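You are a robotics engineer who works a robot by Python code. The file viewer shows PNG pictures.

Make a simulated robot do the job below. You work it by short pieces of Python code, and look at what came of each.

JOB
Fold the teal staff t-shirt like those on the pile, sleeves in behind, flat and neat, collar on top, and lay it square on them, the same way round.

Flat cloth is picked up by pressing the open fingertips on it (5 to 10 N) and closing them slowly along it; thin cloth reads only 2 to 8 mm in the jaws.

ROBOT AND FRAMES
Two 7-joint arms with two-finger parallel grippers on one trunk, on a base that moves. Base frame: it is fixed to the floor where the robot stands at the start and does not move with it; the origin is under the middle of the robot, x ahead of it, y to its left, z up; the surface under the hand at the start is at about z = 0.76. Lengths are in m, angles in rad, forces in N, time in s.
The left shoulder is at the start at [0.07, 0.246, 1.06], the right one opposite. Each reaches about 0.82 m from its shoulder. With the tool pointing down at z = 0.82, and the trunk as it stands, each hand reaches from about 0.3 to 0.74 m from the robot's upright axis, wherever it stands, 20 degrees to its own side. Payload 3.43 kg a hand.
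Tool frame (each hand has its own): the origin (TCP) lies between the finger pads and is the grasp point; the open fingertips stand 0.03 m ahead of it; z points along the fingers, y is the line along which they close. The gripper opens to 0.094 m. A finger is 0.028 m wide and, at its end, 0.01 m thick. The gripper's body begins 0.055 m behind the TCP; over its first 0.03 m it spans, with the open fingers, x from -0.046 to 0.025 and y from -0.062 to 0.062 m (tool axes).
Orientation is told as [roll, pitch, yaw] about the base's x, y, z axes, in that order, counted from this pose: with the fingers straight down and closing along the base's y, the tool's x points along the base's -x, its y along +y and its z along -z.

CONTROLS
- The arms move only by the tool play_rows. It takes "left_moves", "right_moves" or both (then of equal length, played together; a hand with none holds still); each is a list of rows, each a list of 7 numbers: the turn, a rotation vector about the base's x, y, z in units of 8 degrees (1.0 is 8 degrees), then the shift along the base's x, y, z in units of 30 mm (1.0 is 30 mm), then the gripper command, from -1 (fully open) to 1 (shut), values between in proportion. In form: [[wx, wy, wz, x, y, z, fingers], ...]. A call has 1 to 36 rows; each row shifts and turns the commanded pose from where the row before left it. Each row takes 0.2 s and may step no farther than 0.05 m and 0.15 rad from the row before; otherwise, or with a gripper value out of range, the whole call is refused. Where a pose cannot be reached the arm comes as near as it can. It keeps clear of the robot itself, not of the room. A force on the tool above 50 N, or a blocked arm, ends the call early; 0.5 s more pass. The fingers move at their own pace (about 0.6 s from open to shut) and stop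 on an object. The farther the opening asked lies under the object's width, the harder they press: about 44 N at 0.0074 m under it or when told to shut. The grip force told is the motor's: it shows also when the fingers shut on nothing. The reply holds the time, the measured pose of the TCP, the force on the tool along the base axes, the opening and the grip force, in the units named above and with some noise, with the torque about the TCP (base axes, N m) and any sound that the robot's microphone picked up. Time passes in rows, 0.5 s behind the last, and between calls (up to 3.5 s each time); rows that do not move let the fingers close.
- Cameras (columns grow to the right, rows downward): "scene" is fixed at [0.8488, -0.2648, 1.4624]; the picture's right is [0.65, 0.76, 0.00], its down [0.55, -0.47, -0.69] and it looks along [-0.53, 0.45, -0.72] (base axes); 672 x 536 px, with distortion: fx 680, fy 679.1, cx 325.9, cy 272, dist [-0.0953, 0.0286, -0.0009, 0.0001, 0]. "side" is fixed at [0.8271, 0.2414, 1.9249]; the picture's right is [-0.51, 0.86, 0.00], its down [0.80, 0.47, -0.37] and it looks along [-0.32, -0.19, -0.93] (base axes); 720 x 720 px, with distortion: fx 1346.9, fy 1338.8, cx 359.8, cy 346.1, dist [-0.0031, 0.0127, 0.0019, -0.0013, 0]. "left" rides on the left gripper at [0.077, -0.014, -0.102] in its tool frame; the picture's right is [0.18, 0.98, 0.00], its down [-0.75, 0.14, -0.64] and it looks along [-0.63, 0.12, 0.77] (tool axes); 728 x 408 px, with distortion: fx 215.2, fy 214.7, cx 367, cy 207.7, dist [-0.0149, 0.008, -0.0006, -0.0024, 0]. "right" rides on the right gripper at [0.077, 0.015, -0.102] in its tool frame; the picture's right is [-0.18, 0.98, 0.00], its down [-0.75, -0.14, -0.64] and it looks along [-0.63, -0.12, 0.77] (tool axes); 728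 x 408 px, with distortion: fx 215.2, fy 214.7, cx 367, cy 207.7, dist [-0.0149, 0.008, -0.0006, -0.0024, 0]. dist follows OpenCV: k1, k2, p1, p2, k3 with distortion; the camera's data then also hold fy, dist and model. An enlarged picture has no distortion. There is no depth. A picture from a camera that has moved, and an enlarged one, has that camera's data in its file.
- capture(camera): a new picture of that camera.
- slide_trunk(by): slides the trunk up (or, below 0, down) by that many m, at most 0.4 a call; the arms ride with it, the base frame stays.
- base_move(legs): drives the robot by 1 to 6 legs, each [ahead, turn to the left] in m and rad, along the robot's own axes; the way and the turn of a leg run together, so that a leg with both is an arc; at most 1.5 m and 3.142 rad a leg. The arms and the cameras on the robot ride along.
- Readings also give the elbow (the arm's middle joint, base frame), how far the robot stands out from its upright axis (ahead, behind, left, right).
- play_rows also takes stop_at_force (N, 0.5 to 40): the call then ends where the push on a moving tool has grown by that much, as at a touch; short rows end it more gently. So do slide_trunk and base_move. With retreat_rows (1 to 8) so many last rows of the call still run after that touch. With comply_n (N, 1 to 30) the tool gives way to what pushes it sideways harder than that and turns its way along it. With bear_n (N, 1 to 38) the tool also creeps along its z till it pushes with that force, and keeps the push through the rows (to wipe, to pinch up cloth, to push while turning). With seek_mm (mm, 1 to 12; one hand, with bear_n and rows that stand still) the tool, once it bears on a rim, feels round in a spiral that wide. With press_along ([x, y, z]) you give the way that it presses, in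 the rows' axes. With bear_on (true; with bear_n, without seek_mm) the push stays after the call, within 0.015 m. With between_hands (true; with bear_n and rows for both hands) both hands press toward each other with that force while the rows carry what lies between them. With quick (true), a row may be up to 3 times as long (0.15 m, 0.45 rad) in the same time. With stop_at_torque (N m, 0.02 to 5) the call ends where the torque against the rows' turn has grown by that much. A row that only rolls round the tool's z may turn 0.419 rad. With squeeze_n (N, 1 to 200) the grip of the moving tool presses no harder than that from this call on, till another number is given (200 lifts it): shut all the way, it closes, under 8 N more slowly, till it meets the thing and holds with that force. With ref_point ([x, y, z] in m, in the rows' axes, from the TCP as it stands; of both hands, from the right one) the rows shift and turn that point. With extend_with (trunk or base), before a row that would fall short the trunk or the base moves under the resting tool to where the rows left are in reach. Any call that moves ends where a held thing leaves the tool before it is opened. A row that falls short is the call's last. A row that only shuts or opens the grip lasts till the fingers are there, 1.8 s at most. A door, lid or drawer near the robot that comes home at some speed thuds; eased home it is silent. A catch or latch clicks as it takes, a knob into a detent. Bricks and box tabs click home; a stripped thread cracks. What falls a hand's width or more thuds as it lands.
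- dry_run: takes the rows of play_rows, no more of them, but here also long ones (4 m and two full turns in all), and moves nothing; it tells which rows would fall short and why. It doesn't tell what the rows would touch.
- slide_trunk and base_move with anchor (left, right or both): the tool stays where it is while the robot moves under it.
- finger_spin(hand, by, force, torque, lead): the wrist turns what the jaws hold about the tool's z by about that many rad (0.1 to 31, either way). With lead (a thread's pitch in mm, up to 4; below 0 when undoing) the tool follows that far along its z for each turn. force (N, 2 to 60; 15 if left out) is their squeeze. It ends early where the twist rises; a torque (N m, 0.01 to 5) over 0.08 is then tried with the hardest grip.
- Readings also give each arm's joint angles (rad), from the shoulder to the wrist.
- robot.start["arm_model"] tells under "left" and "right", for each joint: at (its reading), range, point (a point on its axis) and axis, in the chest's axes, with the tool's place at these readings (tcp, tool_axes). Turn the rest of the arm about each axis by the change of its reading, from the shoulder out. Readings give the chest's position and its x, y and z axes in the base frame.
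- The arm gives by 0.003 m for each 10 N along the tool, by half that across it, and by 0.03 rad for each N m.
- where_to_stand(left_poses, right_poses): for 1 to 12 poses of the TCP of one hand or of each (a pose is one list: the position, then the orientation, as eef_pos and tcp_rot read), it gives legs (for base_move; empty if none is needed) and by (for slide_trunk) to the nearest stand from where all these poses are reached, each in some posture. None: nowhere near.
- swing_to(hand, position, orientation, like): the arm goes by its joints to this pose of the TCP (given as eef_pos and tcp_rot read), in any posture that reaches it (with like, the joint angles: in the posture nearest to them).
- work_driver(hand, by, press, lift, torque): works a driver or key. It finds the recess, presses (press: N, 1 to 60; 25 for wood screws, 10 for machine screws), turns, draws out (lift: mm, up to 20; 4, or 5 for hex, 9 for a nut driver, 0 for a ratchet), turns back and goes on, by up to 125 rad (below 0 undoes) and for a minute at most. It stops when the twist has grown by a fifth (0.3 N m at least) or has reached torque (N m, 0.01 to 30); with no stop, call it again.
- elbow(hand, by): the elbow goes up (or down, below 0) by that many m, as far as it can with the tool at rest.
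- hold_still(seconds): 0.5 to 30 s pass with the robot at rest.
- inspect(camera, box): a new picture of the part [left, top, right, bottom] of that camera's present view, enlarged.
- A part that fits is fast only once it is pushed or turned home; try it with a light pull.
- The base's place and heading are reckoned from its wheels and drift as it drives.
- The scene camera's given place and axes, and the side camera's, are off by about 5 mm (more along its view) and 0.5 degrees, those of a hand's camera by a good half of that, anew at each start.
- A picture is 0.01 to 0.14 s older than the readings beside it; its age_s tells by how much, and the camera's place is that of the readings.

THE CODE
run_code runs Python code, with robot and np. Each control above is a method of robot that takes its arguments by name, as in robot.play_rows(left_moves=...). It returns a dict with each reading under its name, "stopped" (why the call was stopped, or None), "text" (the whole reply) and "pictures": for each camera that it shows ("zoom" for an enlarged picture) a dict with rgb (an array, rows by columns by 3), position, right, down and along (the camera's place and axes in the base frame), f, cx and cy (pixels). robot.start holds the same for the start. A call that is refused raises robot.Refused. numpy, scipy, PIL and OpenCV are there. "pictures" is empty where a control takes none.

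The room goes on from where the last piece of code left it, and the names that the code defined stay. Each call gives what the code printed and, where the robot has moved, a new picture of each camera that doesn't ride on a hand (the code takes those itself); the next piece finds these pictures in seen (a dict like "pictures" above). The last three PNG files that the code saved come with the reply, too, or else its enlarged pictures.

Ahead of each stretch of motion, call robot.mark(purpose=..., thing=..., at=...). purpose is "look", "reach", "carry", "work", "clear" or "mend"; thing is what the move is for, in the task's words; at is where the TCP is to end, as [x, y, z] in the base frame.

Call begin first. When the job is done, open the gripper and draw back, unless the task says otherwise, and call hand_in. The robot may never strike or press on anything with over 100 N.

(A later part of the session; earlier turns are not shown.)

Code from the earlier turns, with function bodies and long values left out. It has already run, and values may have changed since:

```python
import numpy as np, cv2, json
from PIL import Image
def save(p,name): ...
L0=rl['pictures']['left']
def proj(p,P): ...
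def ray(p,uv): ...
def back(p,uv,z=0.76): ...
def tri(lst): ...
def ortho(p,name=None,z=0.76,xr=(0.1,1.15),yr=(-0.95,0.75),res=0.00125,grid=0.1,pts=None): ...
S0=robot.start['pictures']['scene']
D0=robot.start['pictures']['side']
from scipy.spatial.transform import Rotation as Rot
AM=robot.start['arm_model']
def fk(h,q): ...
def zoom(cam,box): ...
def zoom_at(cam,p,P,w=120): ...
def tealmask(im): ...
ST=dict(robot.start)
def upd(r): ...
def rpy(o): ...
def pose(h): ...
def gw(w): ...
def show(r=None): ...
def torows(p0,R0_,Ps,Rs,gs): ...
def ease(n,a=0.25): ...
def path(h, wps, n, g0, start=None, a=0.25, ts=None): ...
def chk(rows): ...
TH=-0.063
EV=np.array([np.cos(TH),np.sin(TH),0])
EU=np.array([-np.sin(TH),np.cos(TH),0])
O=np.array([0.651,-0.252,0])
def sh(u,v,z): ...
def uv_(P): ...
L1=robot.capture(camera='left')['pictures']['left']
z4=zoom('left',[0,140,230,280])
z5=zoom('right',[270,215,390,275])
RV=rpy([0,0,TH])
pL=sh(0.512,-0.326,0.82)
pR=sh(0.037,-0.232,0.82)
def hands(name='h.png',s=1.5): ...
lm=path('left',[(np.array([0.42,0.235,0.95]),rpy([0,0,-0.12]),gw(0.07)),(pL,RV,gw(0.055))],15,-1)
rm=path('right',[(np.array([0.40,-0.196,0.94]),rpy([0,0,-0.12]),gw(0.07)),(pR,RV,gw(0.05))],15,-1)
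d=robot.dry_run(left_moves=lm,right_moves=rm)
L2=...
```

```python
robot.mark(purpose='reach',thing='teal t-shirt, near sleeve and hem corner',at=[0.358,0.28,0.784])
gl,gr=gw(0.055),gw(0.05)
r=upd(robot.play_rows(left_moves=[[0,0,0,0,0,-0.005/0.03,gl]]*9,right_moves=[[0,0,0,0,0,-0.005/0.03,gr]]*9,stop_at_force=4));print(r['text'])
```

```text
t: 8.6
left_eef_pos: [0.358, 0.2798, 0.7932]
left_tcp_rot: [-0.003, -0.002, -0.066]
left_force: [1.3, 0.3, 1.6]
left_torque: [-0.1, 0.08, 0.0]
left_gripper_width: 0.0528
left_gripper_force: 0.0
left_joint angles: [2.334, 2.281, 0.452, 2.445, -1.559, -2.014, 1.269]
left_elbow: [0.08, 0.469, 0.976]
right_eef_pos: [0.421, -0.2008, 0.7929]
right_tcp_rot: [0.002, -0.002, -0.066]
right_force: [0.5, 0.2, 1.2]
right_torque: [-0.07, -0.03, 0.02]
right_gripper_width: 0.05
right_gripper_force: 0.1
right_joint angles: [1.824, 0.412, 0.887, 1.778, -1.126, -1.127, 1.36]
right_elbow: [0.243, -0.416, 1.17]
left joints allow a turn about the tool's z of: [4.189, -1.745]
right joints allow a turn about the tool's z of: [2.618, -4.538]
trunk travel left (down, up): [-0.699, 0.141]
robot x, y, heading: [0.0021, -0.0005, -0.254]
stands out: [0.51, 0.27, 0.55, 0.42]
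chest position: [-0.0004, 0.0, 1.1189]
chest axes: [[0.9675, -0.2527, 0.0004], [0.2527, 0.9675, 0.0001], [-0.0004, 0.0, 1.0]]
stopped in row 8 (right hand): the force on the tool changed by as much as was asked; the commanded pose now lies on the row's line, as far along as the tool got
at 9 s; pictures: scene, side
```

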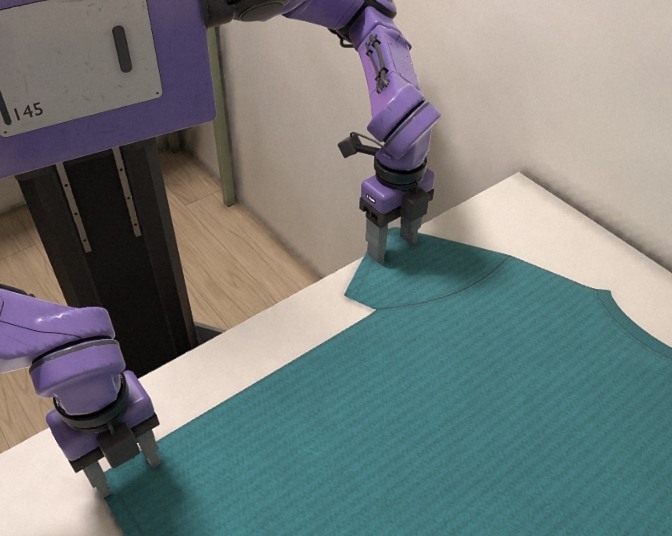

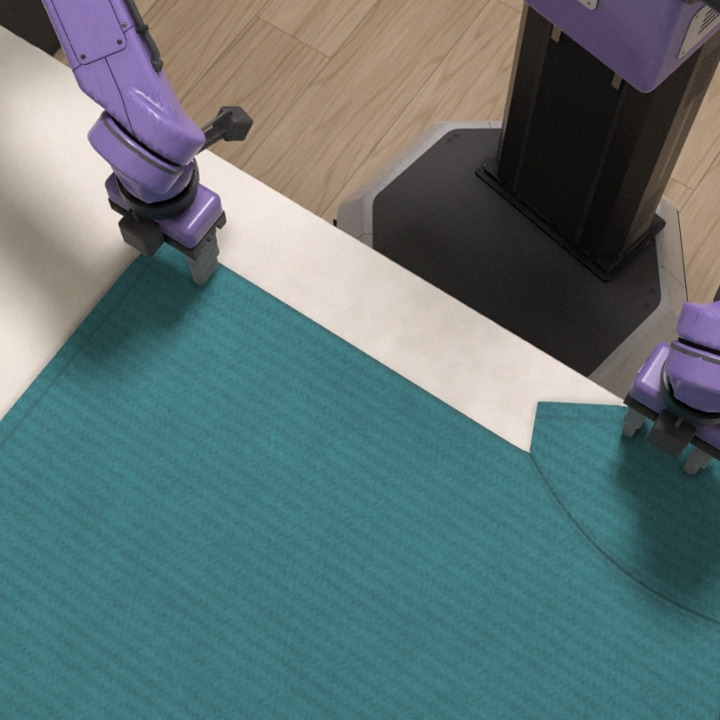

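```python
def pinch_rows(w0,shift,n=12,pre=3,post=2):
    rows=[[0,0,0,0,0,0,gw(w0)]]*pre
    for i in range(1,n+1):
        d=np.array(shift)/n/0.03
        rows=rows+[[0,0,0,float(d[0]),float(d[1]),float(d[2]),gw(w0*(1-i/n))]]
    return rows+[[0,0,0,0,0,0,1.0]]*post
r=upd(robot.play_rows(left_moves=pinch_rows(0.053,[0,0,0]),right_moves=pinch_rows(0.05,EU*0.021),bear_n=7));print(r['text'])
L3,R3=hands()
za=zoom('scene',[320,190,480,320]);zb=zoom('scene',[60,410,220,536])
Image.fromarray(np.hstack([za['rgb'][:530],zb['rgb'][:530]])).save('z.png')
```

```text
t: 15.0
left_eef_pos: [0.3576, 0.2791, 0.7926]
left_tcp_rot: [0.002, -0.003, -0.065]
left_force: [0.0, -0.8, 7.5]
left_mean force: [0.76, -0.59, 7.26]
left_torque: [-0.05, 0.13, -0.01]
left_gripper_width: 0.004
left_gripper_force: 44.0
left_joint angles: [2.33, 2.269, 0.447, 2.443, -1.567, -2.004, 1.276]
left_elbow: [0.082, 0.471, 0.978]
right_eef_pos: [0.4223, -0.1808, 0.7923]
right_tcp_rot: [-0.004, -0.007, -0.066]
right_force: [0.7, -1.9, 5.5]
right_mean force: [0.12, -2.14, 7.51]
right_torque: [-0.02, -0.01, -0.01]
right_gripper_width: 0.004
right_gripper_force: 9.6
right_joint angles: [1.824, 0.347, 0.89, 1.758, -1.117, -1.119, 1.396]
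right_elbow: [0.253, -0.4, 1.171]
left joints allow a turn about the tool's z of: [4.189, -1.745]
right joints allow a turn about the tool's z of: [2.443, -4.538]
trunk travel left (down, up): [-0.699, 0.141]
robot x, y, heading: [0.0021, -0.0005, -0.254]
stands out: [0.5, 0.27, 0.55, 0.4]
chest position: [-0.0012, -0.0004, 1.1191]
chest axes: [[0.9675, -0.2527, 0.001], [0.2527, 0.9675, 0.0007], [-0.0012, -0.0004, 1.0]]
at 17 s; pictures: scene, side, h.png, z.png
```

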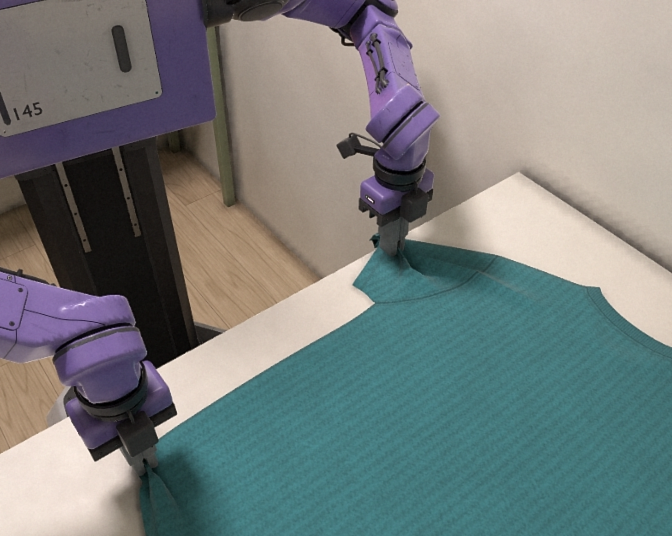

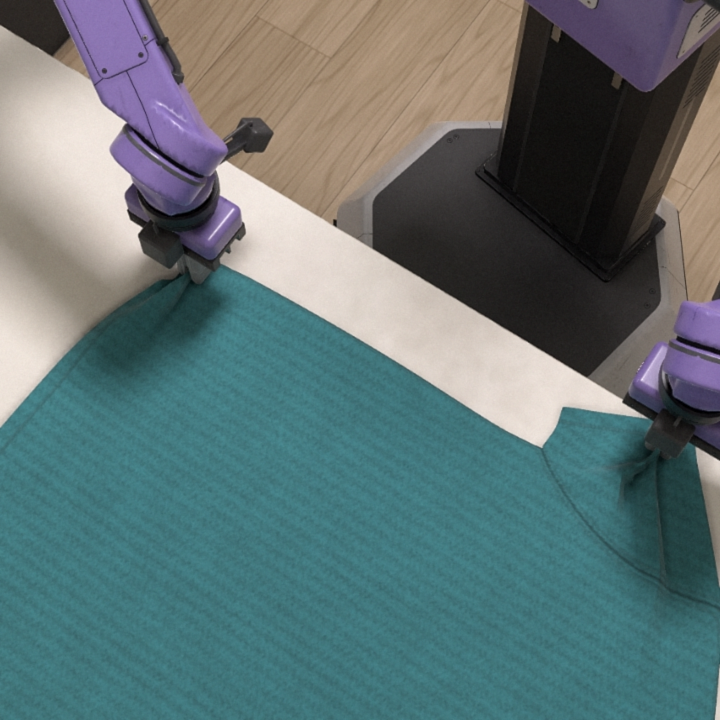

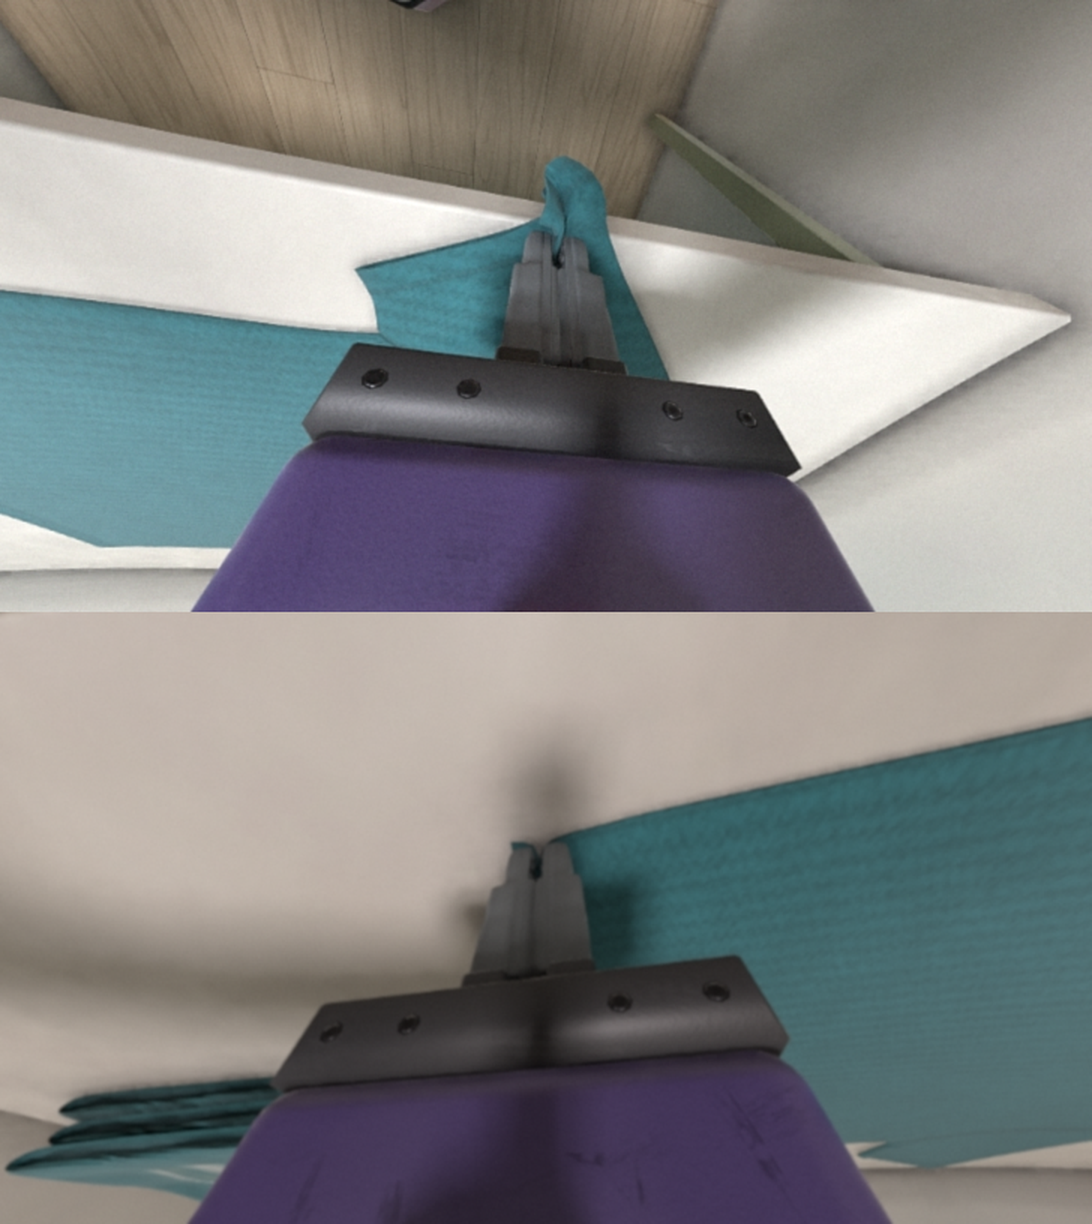

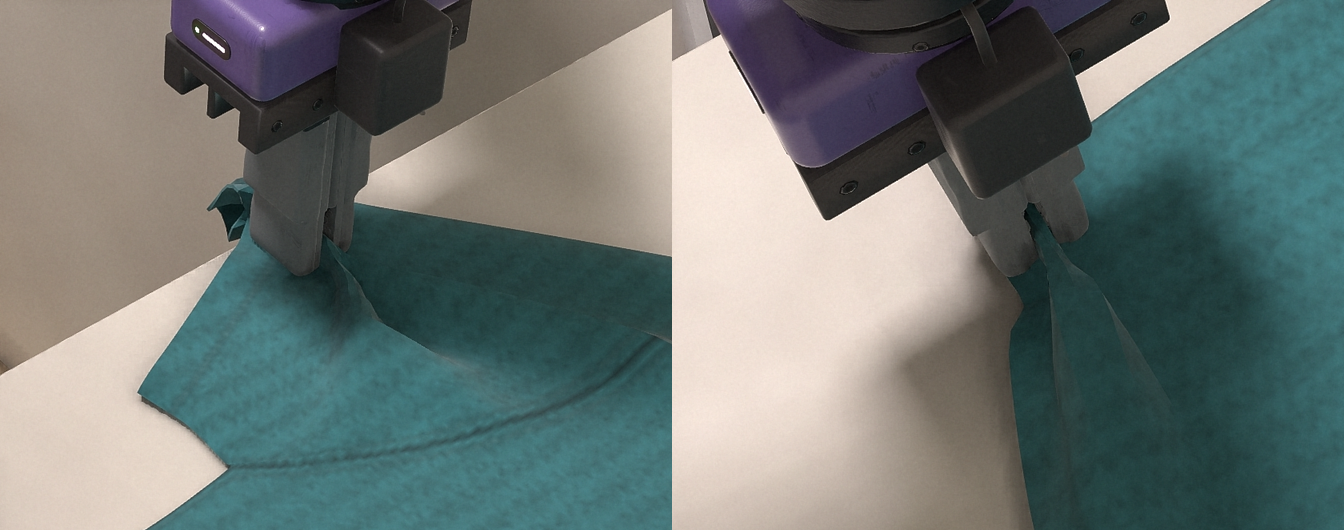

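```python
ZC=0.7625  # top of one layer of cloth
def Rtilt(pitch,yaw=TH): return Rot.from_rotvec([0,0,yaw])*Rot.from_rotvec([0,pitch,0])
def tcp_from_tip(tip,R): return np.array(tip)+R.apply([0,0,0.03])
def wp(u,v,h,pitch,g=1.0):
    R=Rtilt(np.radians(pitch));return (tcp_from_tip(sh(u,v,ZC+h),R),R,g)
uL,vL=uv_(ST['left_eef_pos']);uR,vR=uv_(ST['right_eef_pos']);print(uL,vL,uR,vR)
ts=[0,0.3,0.68,1]
lm=path('left',[wp(uL,-0.295,0.05,3),wp(uL,-0.222,0.115,11),wp(uL,-0.155,0.143,20)],13,1.0,ts=ts)
rm=path('right',[wp(uR,-0.219,0.025,3),wp(uR,-0.187,0.052,11),wp(uR,-0.155,0.065,20)],13,1.0,ts=ts)
print(chk(lm),chk(rm));d=robot.dry_run(left_moves=lm,right_moves=rm);print(d['text'])
if 'fall short' not in d['text']:
    robot.mark(purpose='work',thing='teal t-shirt: fold the near side and sleeve in',at=[float(x) for x in wp(uL,0.012,0.02,40)[0]])
    r=upd(robot.play_rows(left_moves=lm,right_moves=rm));show()
    L4,R4=hands()
```

```text
0.5116 -0.3263 0.0567 -0.2327
(np.float64(0.029), np.float64(0.05)) (np.float64(0.013), np.float64(0.05))
every row is in reach
t 19.9 stopped None base [0.0021, -0.0005, -0.254] chest z 1.1192 out [0.66, 0.27, 0.56, 0.32]
left [0.5392, 0.2688, 0.931] [-0.005, 0.349, -0.063] F [-0.2, -0.9, -0.9] w 0.004 43.8 elb [0.323, 0.417, 1.214] q [2.328, 1.019, 0.534, 1.611, -0.433, -1.848, 1.07]
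right [0.5101, -0.1855, 0.8534] [0.005, 0.351, -0.061] F [0.7, 0.1, 0.0] w 0.004 9.6 elb [0.287, -0.325, 1.142] q [1.703, 0.07, 0.998, 0.972, -0.36, -1.803, 1.103]
at 20 s; pictures: scene, side, h.png
```

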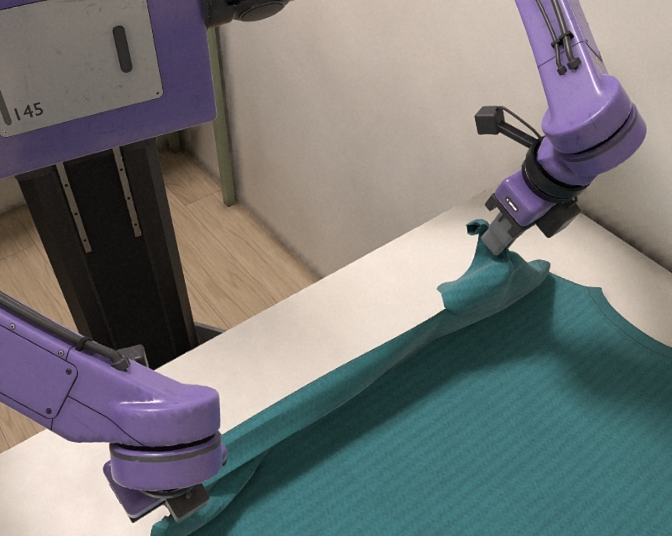

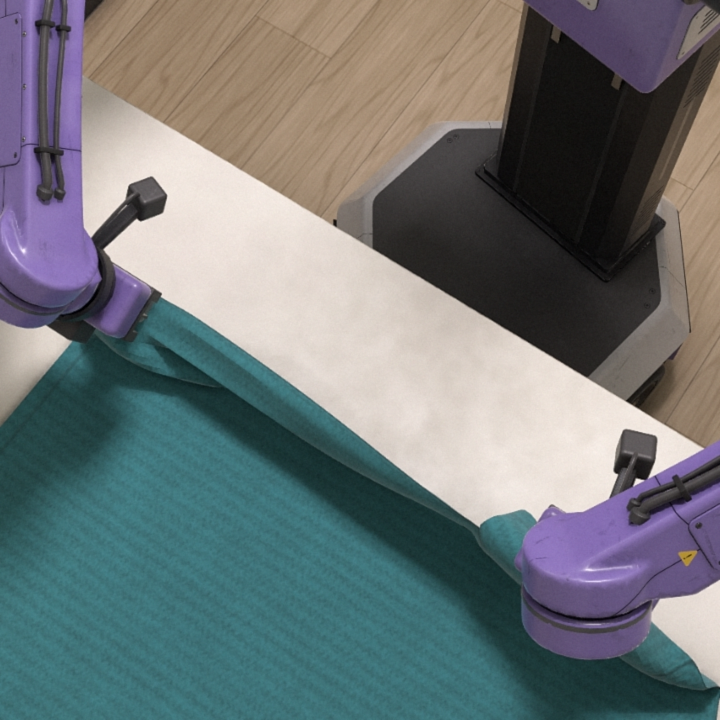

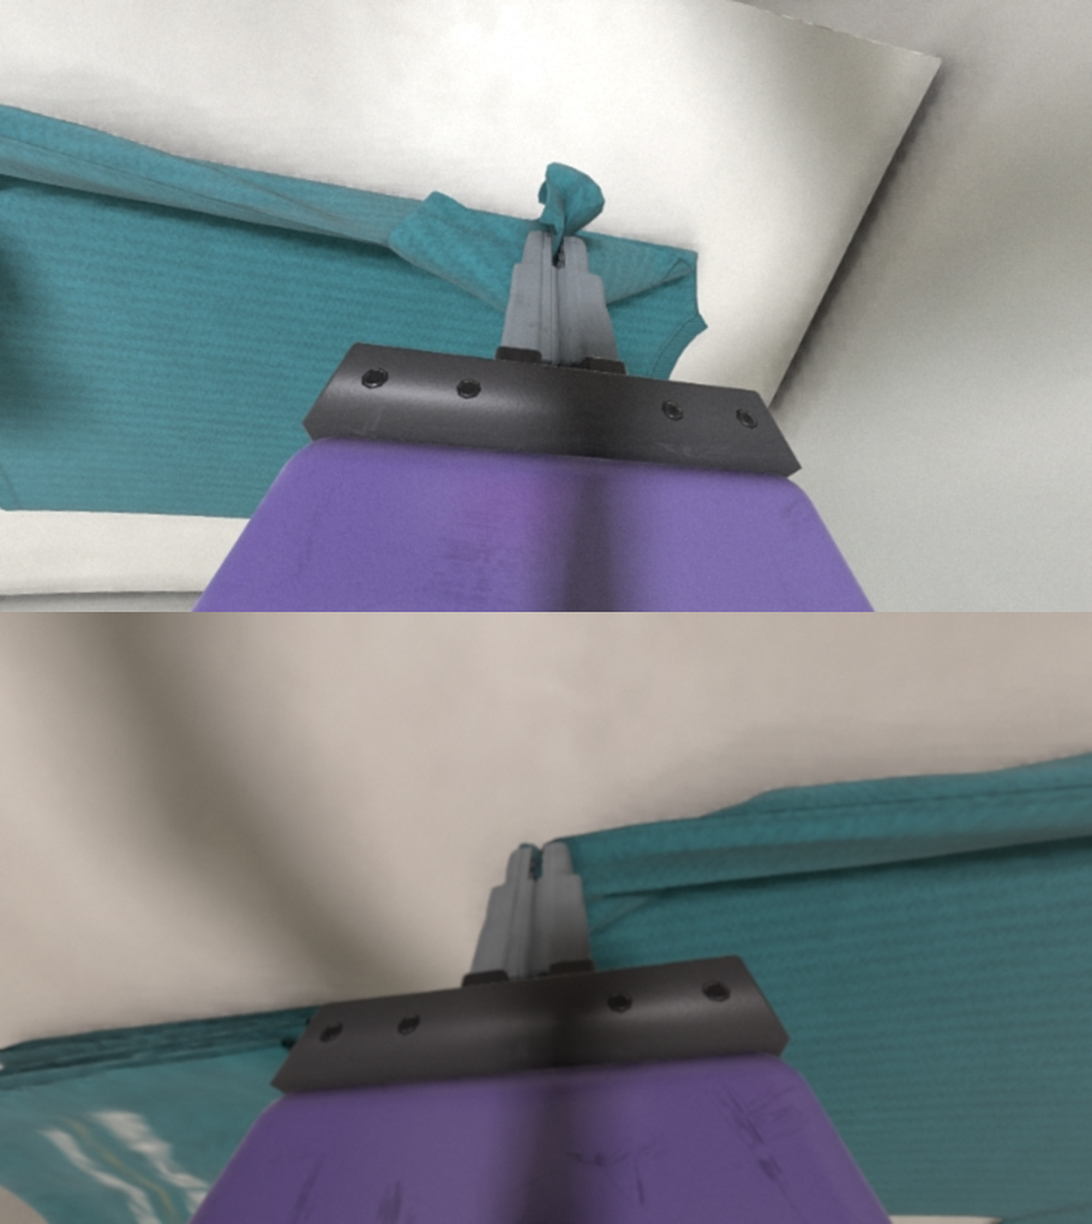

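```python
r=upd(robot.base_move(legs=[[0.2,0.0]],anchor='both'));show()
za=zoom('scene',[400,190,620,366]);zb=zoom('scene',[130,330,390,536]);zc=zoom('side',[60,220,360,520])
Image.fromarray(np.hstack([za['rgb'][:530],zb['rgb'][:530]])).save('z.png');save(zc,'z2.png')
L4,R4=hands()
```

```text
t 24.9 stopped None base [0.1887, -0.0523, -0.257] chest z 1.1192 out [0.46, 0.27, 0.59, 0.39]
left [0.5382, 0.2682, 0.9314] [-0.002, 0.354, -0.063] F [0.8, -0.7, 0.0] w 0.004 43.9 elb [0.332, 0.451, 1.0449] q [2.276, 1.986, 0.946, 2.353, -0.206, -2.861, 2.005]
right [0.5089, -0.186, 0.853] [0.005, 0.351, -0.063] F [0.7, 0.0, -0.1] w 0.004 10.0 elb [0.438, -0.448, 1.201] q [1.925, 0.346, 0.974, 1.939, -0.644, -1.372, 1.47]
at 25 s; pictures: scene, side, z.png, z2.png, h.png
```

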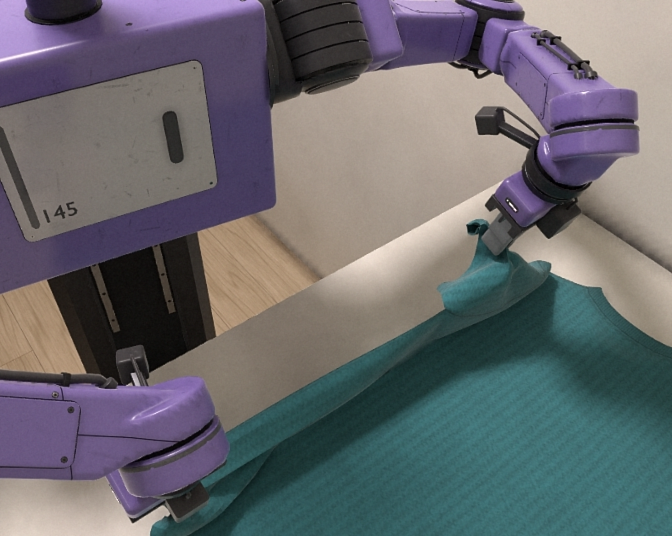

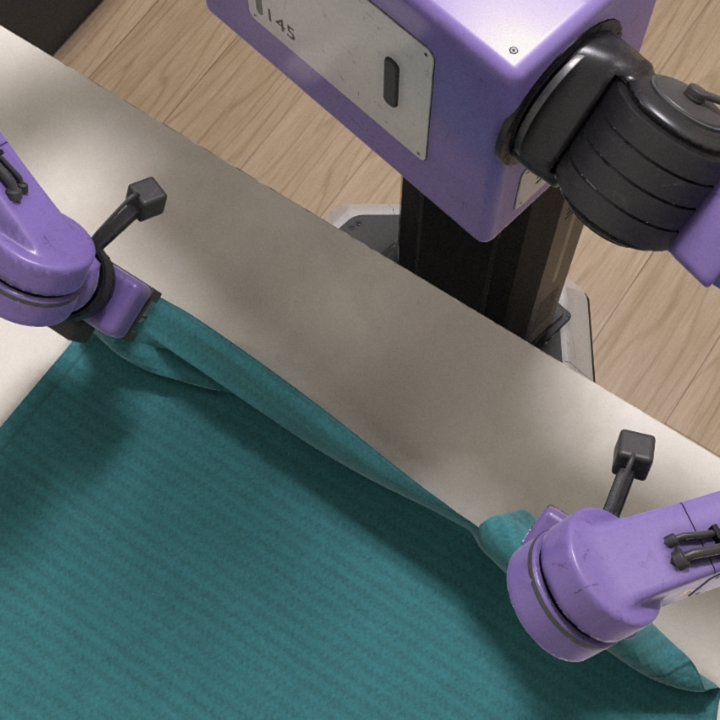

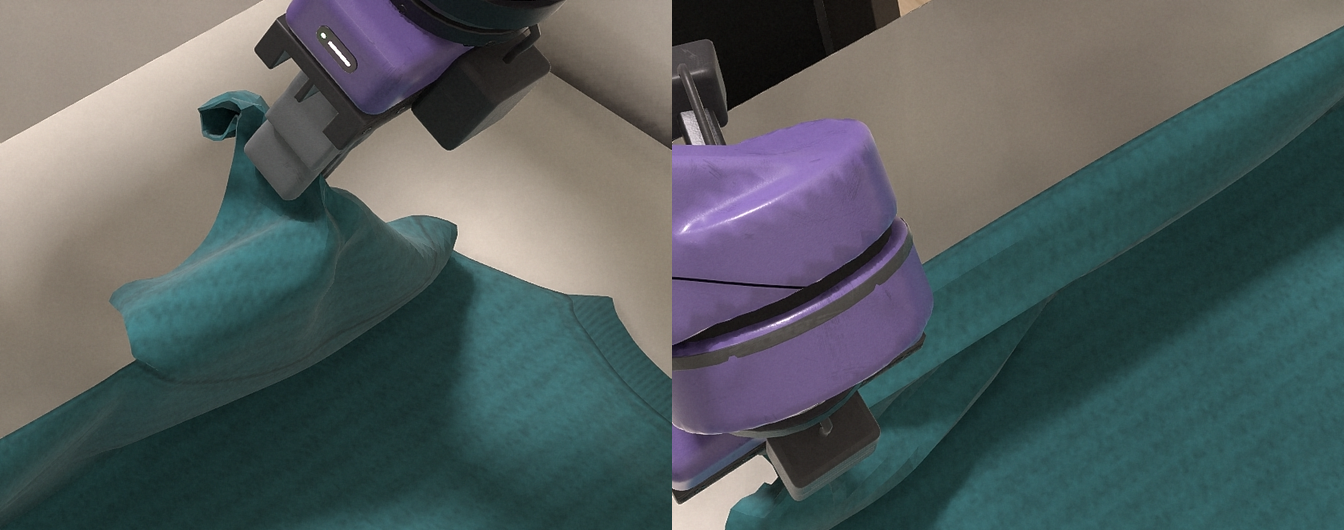

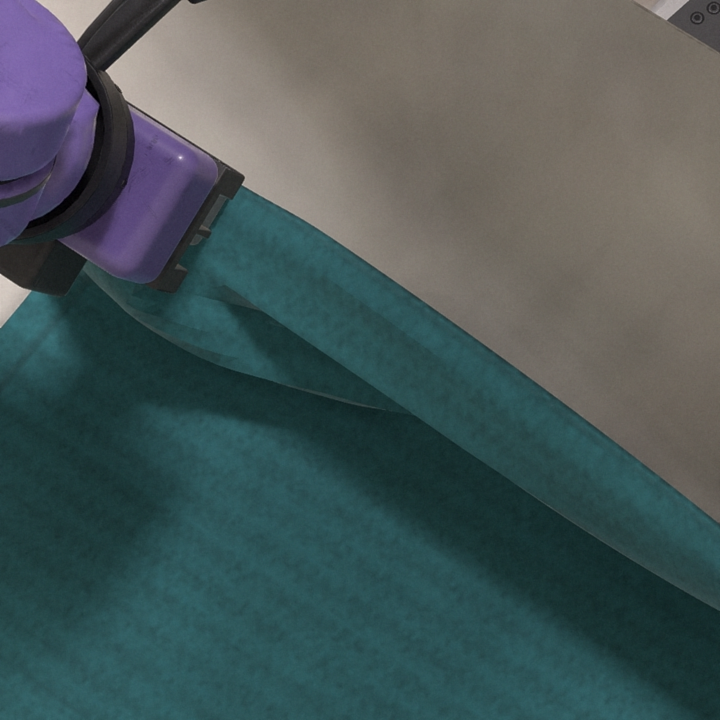

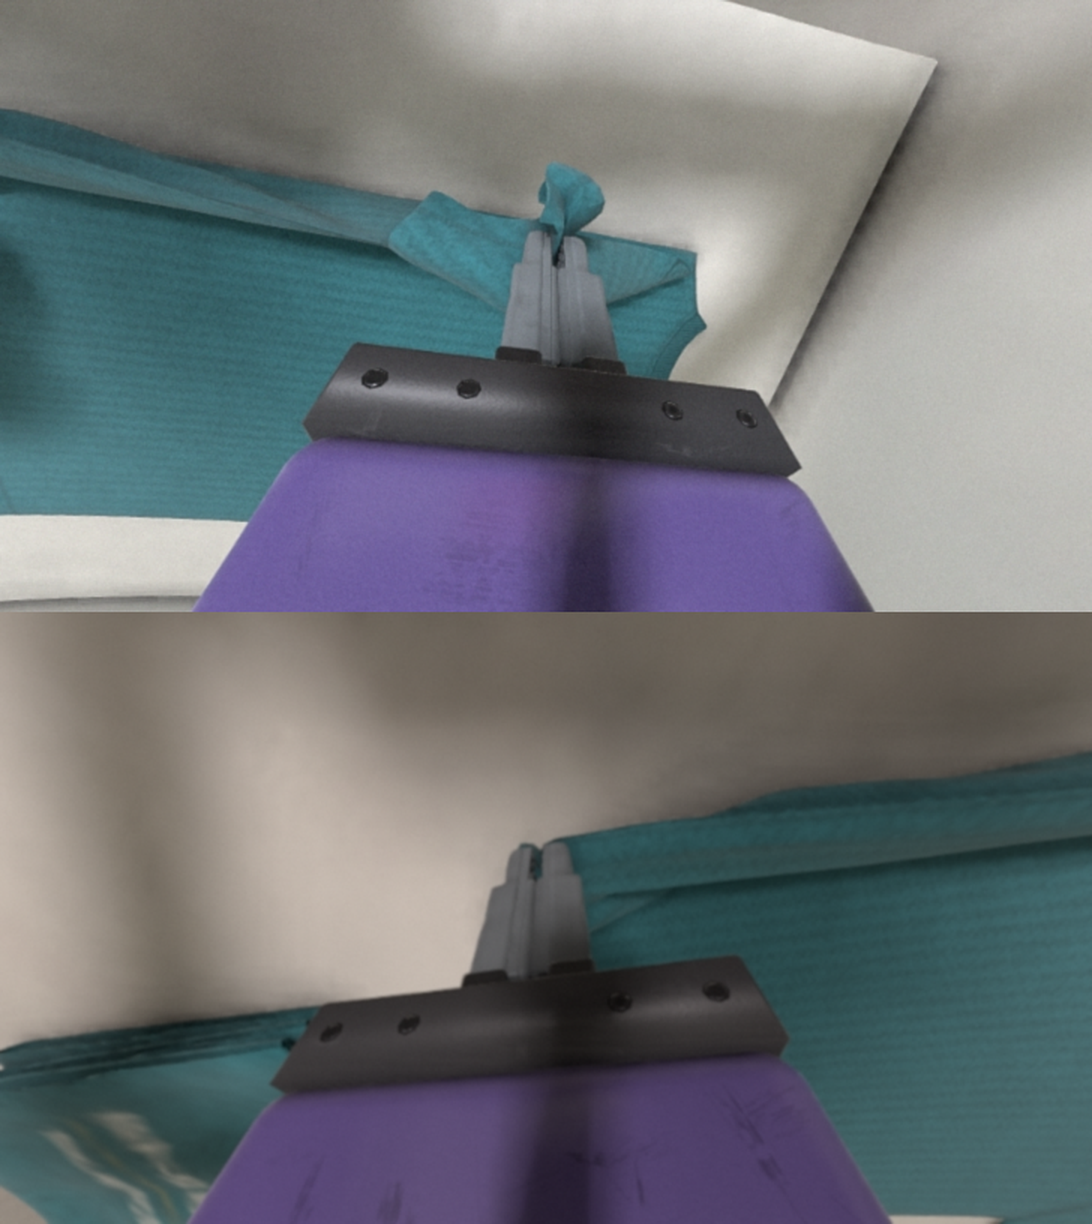

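```python
def orthouv(p,name=None,z=0.762,ur=(-0.1,0.8),vr=(-0.42,0.42),res=0.001,grid=0.05,lines=(-0.14,0.14),pts=None):
    vs=np.arange(vr[1],vr[0],-res);us=np.arange(ur[1],ur[0],-res)
    V,U=np.meshgrid(vs,us,indexing='ij')
    P=O+U[...,None]*EU+V[...,None]*EV+np.array([0,0,z])
    uv=proj(p,P).astype(np.float32)
    im=cv2.remap(np.ascontiguousarray(p['rgb']).astype(np.uint8),uv[...,0],uv[...,1],cv2.INTER_CUBIC)
    ov=im.copy()
    for x in np.arange(np.ceil(vr[0]/grid)*grid,vr[1],grid):
        r=int(round((vr[1]-x)/res));cv2.line(ov,(0,r),(im.shape[1],r),(255,255,0),1)
        for t in(im,ov):cv2.putText(t,'%.2f'%x,(2,r-2),0,0.4,(255,0,0),1)
    for y in np.arange(np.ceil(ur[0]/grid)*grid,ur[1],grid):
        c=int(round((ur[1]-y)/res));cv2.line(ov,(c,0),(c,im.shape[0]),(255,255,0),1)
        for t in(im,ov):cv2.putText(t,'%.2f'%y,(c+2,12),0,0.4,(255,0,0),1)
    im=cv2.addWeighted(im,0.8,ov,0.2,0)
    for x in lines:
        r=int(round((vr[1]-x)/res))
        for c in range(0,im.shape[1],16):cv2.line(im,(c,r),(c+4,r),(255,0,0),1)
    for q in (pts or []): cv2.circle(im,(int(round((ur[1]-q[0])/res)),int(round((vr[1]-q[1])/res))),3,(255,0,0),1)
    if name:Image.fromarray(im).save(name)
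    return im
Image.fromarray(np.vstack([orthouv(L4,vr=(-0.3,0.3)),orthouv(R4,vr=(-0.3,0.1))])).save('o.png')
ts=[0,0.4,0.75,1]
for pe in(50,60):
    lm=path('left',[wp(uL,-0.08,0.12,20+(pe-20)*0.45),wp(uL,-0.02,0.07,20+(pe-20)*0.85),wp(uL,0.015,0.03,pe)],13,1.0,ts=ts)
    rm=path('right',[wp(uR,-0.12,0.06,20+(pe-20)*0.45),wp(uR,-0.095,0.043,20+(pe-20)*0.85),wp(uR,-0.08,0.03,pe)],13,1.0,ts=ts)
    print(chk(lm),chk(rm));d=robot.dry_run(left_moves=lm,right_moves=rm);print(d['text'])
```

```text
(np.float64(0.026), np.float64(0.061)) (np.float64(0.011), np.float64(0.061))
every row is in reach
(np.float64(0.027), np.float64(0.082)) (np.float64(0.012), np.float64(0.082))
every row is in reach
at 25 s; pictures: scene, side, o.png
```

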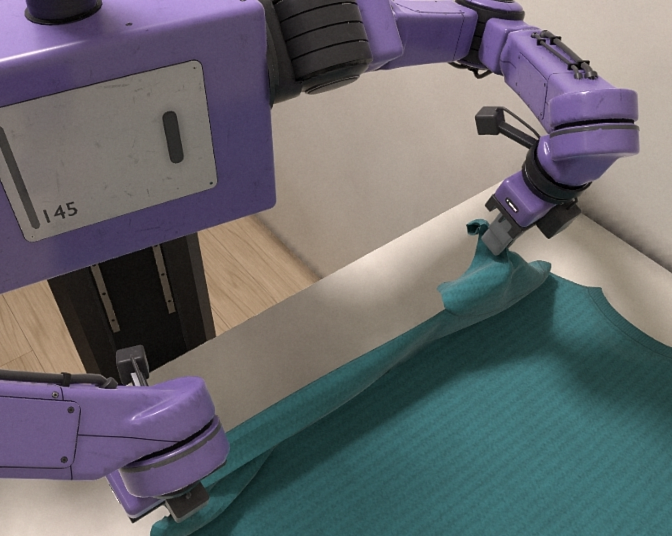

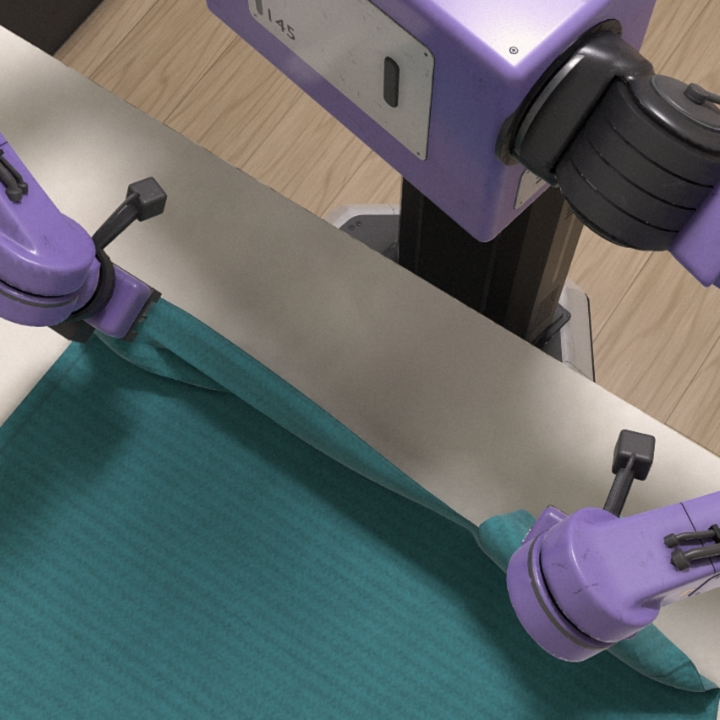

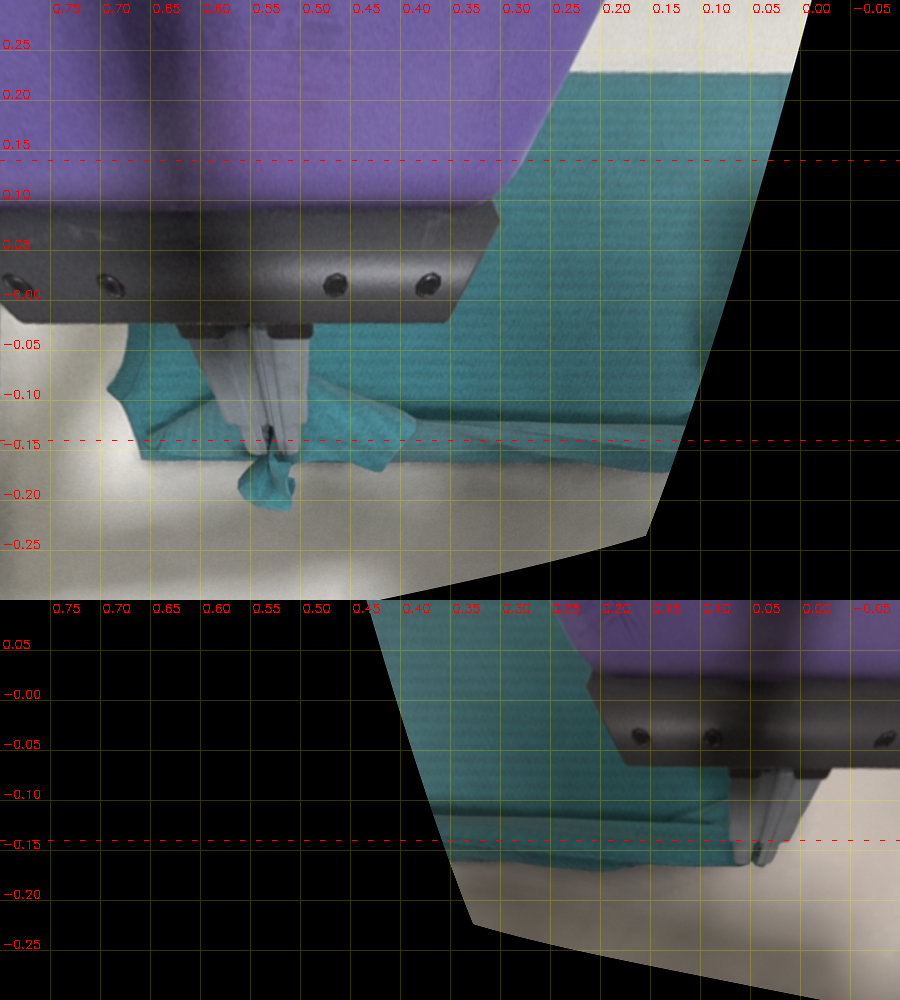

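```python
print('corner L0',back(L0,(563,88),0.76),'L3',back(L3,(1070/1.5,318/1.5),0.76),'L2',back(L2,(1017/1.5,291/1.5),0.76),'L4',back(L4,(937/1.5,61/1.5),0.76))
print('collar scene before/after',uv_(back(S0,(611,291),0.762)),uv_(back(seen['scene'],(600,287),0.762)))
a=orthouv(L1,vr=(-0.42,0.3));b=orthouv(L4,vr=(-0.42,0.3))
Image.fromarray(a//2+b//2).save('o.png')
a=orthouv(D0,vr=(-0.42,0.3));b=orthouv(seen['side'],vr=(-0.42,0.3))
Image.fromarray(a//2+b//2).save('o2.png')
```

```text
corner L0 [0.35925906 0.57528758 0.76      ] L3 [0.36219541 0.56730034 0.76      ] L2 [0.36364655 0.57045852 0.76      ] L4 [0.36306237 0.57527192 0.76      ]
collar scene before/after (0.7054, -0.0662) (0.6991, -0.0807)
at 25 s; pictures: o.png, o2.png
```

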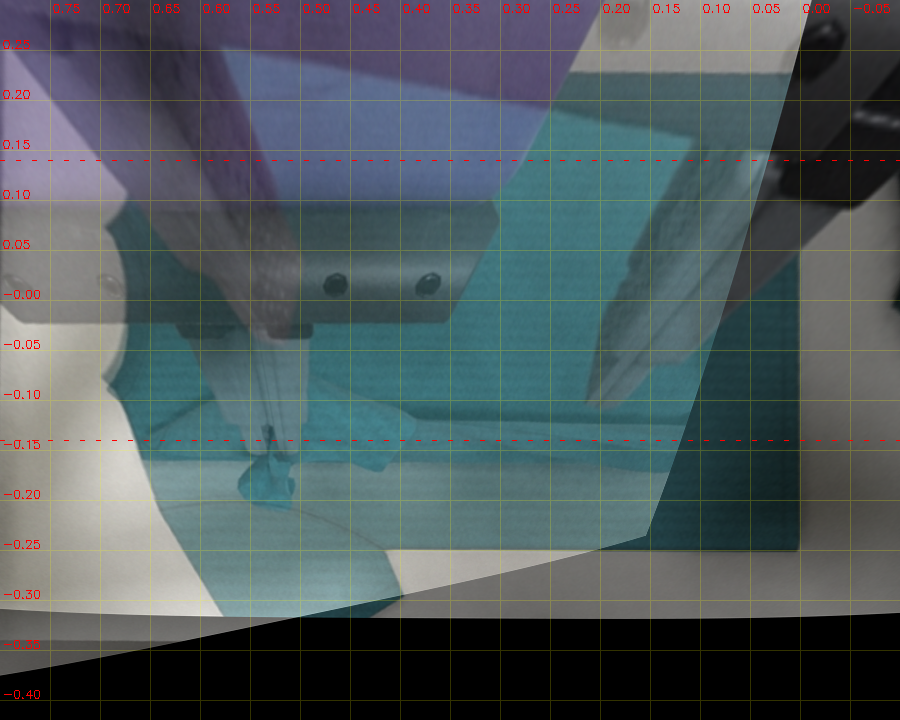

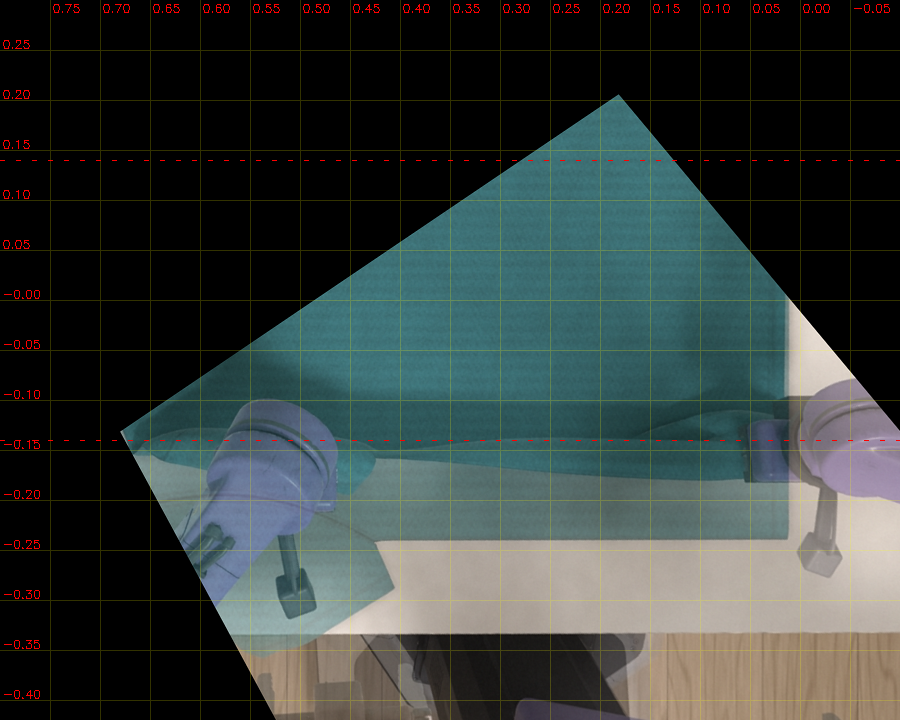

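```python
pe=58
lm=path('left',[wp(uL,-0.09,0.12,20+(pe-20)*0.45),wp(uL,-0.035,0.07,20+(pe-20)*0.85),wp(uL,-0.005,0.033,pe)],13,1.0,ts=ts)
rm=path('right',[wp(uR,-0.125,0.06,20+(pe-20)*0.45),wp(uR,-0.103,0.045,20+(pe-20)*0.85),wp(uR,-0.092,0.033,pe)],13,1.0,ts=ts)
d=robot.dry_run(left_moves=lm,right_moves=rm);print(d['text'])
if 'fall short' not in d['text']:
    r=upd(robot.play_rows(left_moves=lm,right_moves=rm));show()
    L5,R5=hands()
    Image.fromarray(np.vstack([orthouv(L5,vr=(-0.25,0.1)),orthouv(R5,vr=(-0.25,0.1)),orthouv(robot.capture(camera='scene')['pictures']['scene'],vr=(-0.25,0.1))])).save('o.png')
```

```text
every row is in reach
t 27.9 stopped None base [0.1886, -0.0522, -0.257] chest z 1.1199 out [0.63, 0.27, 0.52, 0.31]
left [0.7033, 0.2574, 0.8115] [-0.002, 1.011, -0.063] F [-1.5, -1.5, 0.0] w 0.004 44.1 elb [0.5919, 0.276, 1.109] q [1.63, 0.688, 0.559, 0.925, 0.225, -2.423, 1.026]
right [0.5882, -0.1909, 0.8119] [-0.002, 1.011, -0.063] F [1.4, 0.8, 0.3] w 0.004 9.5 elb [0.484, -0.327, 1.077] q [1.489, -0.106, 0.843, 0.796, 0.375, -2.428, 1.459]
at 28 s; pictures: scene, side, h.png, o.png
```

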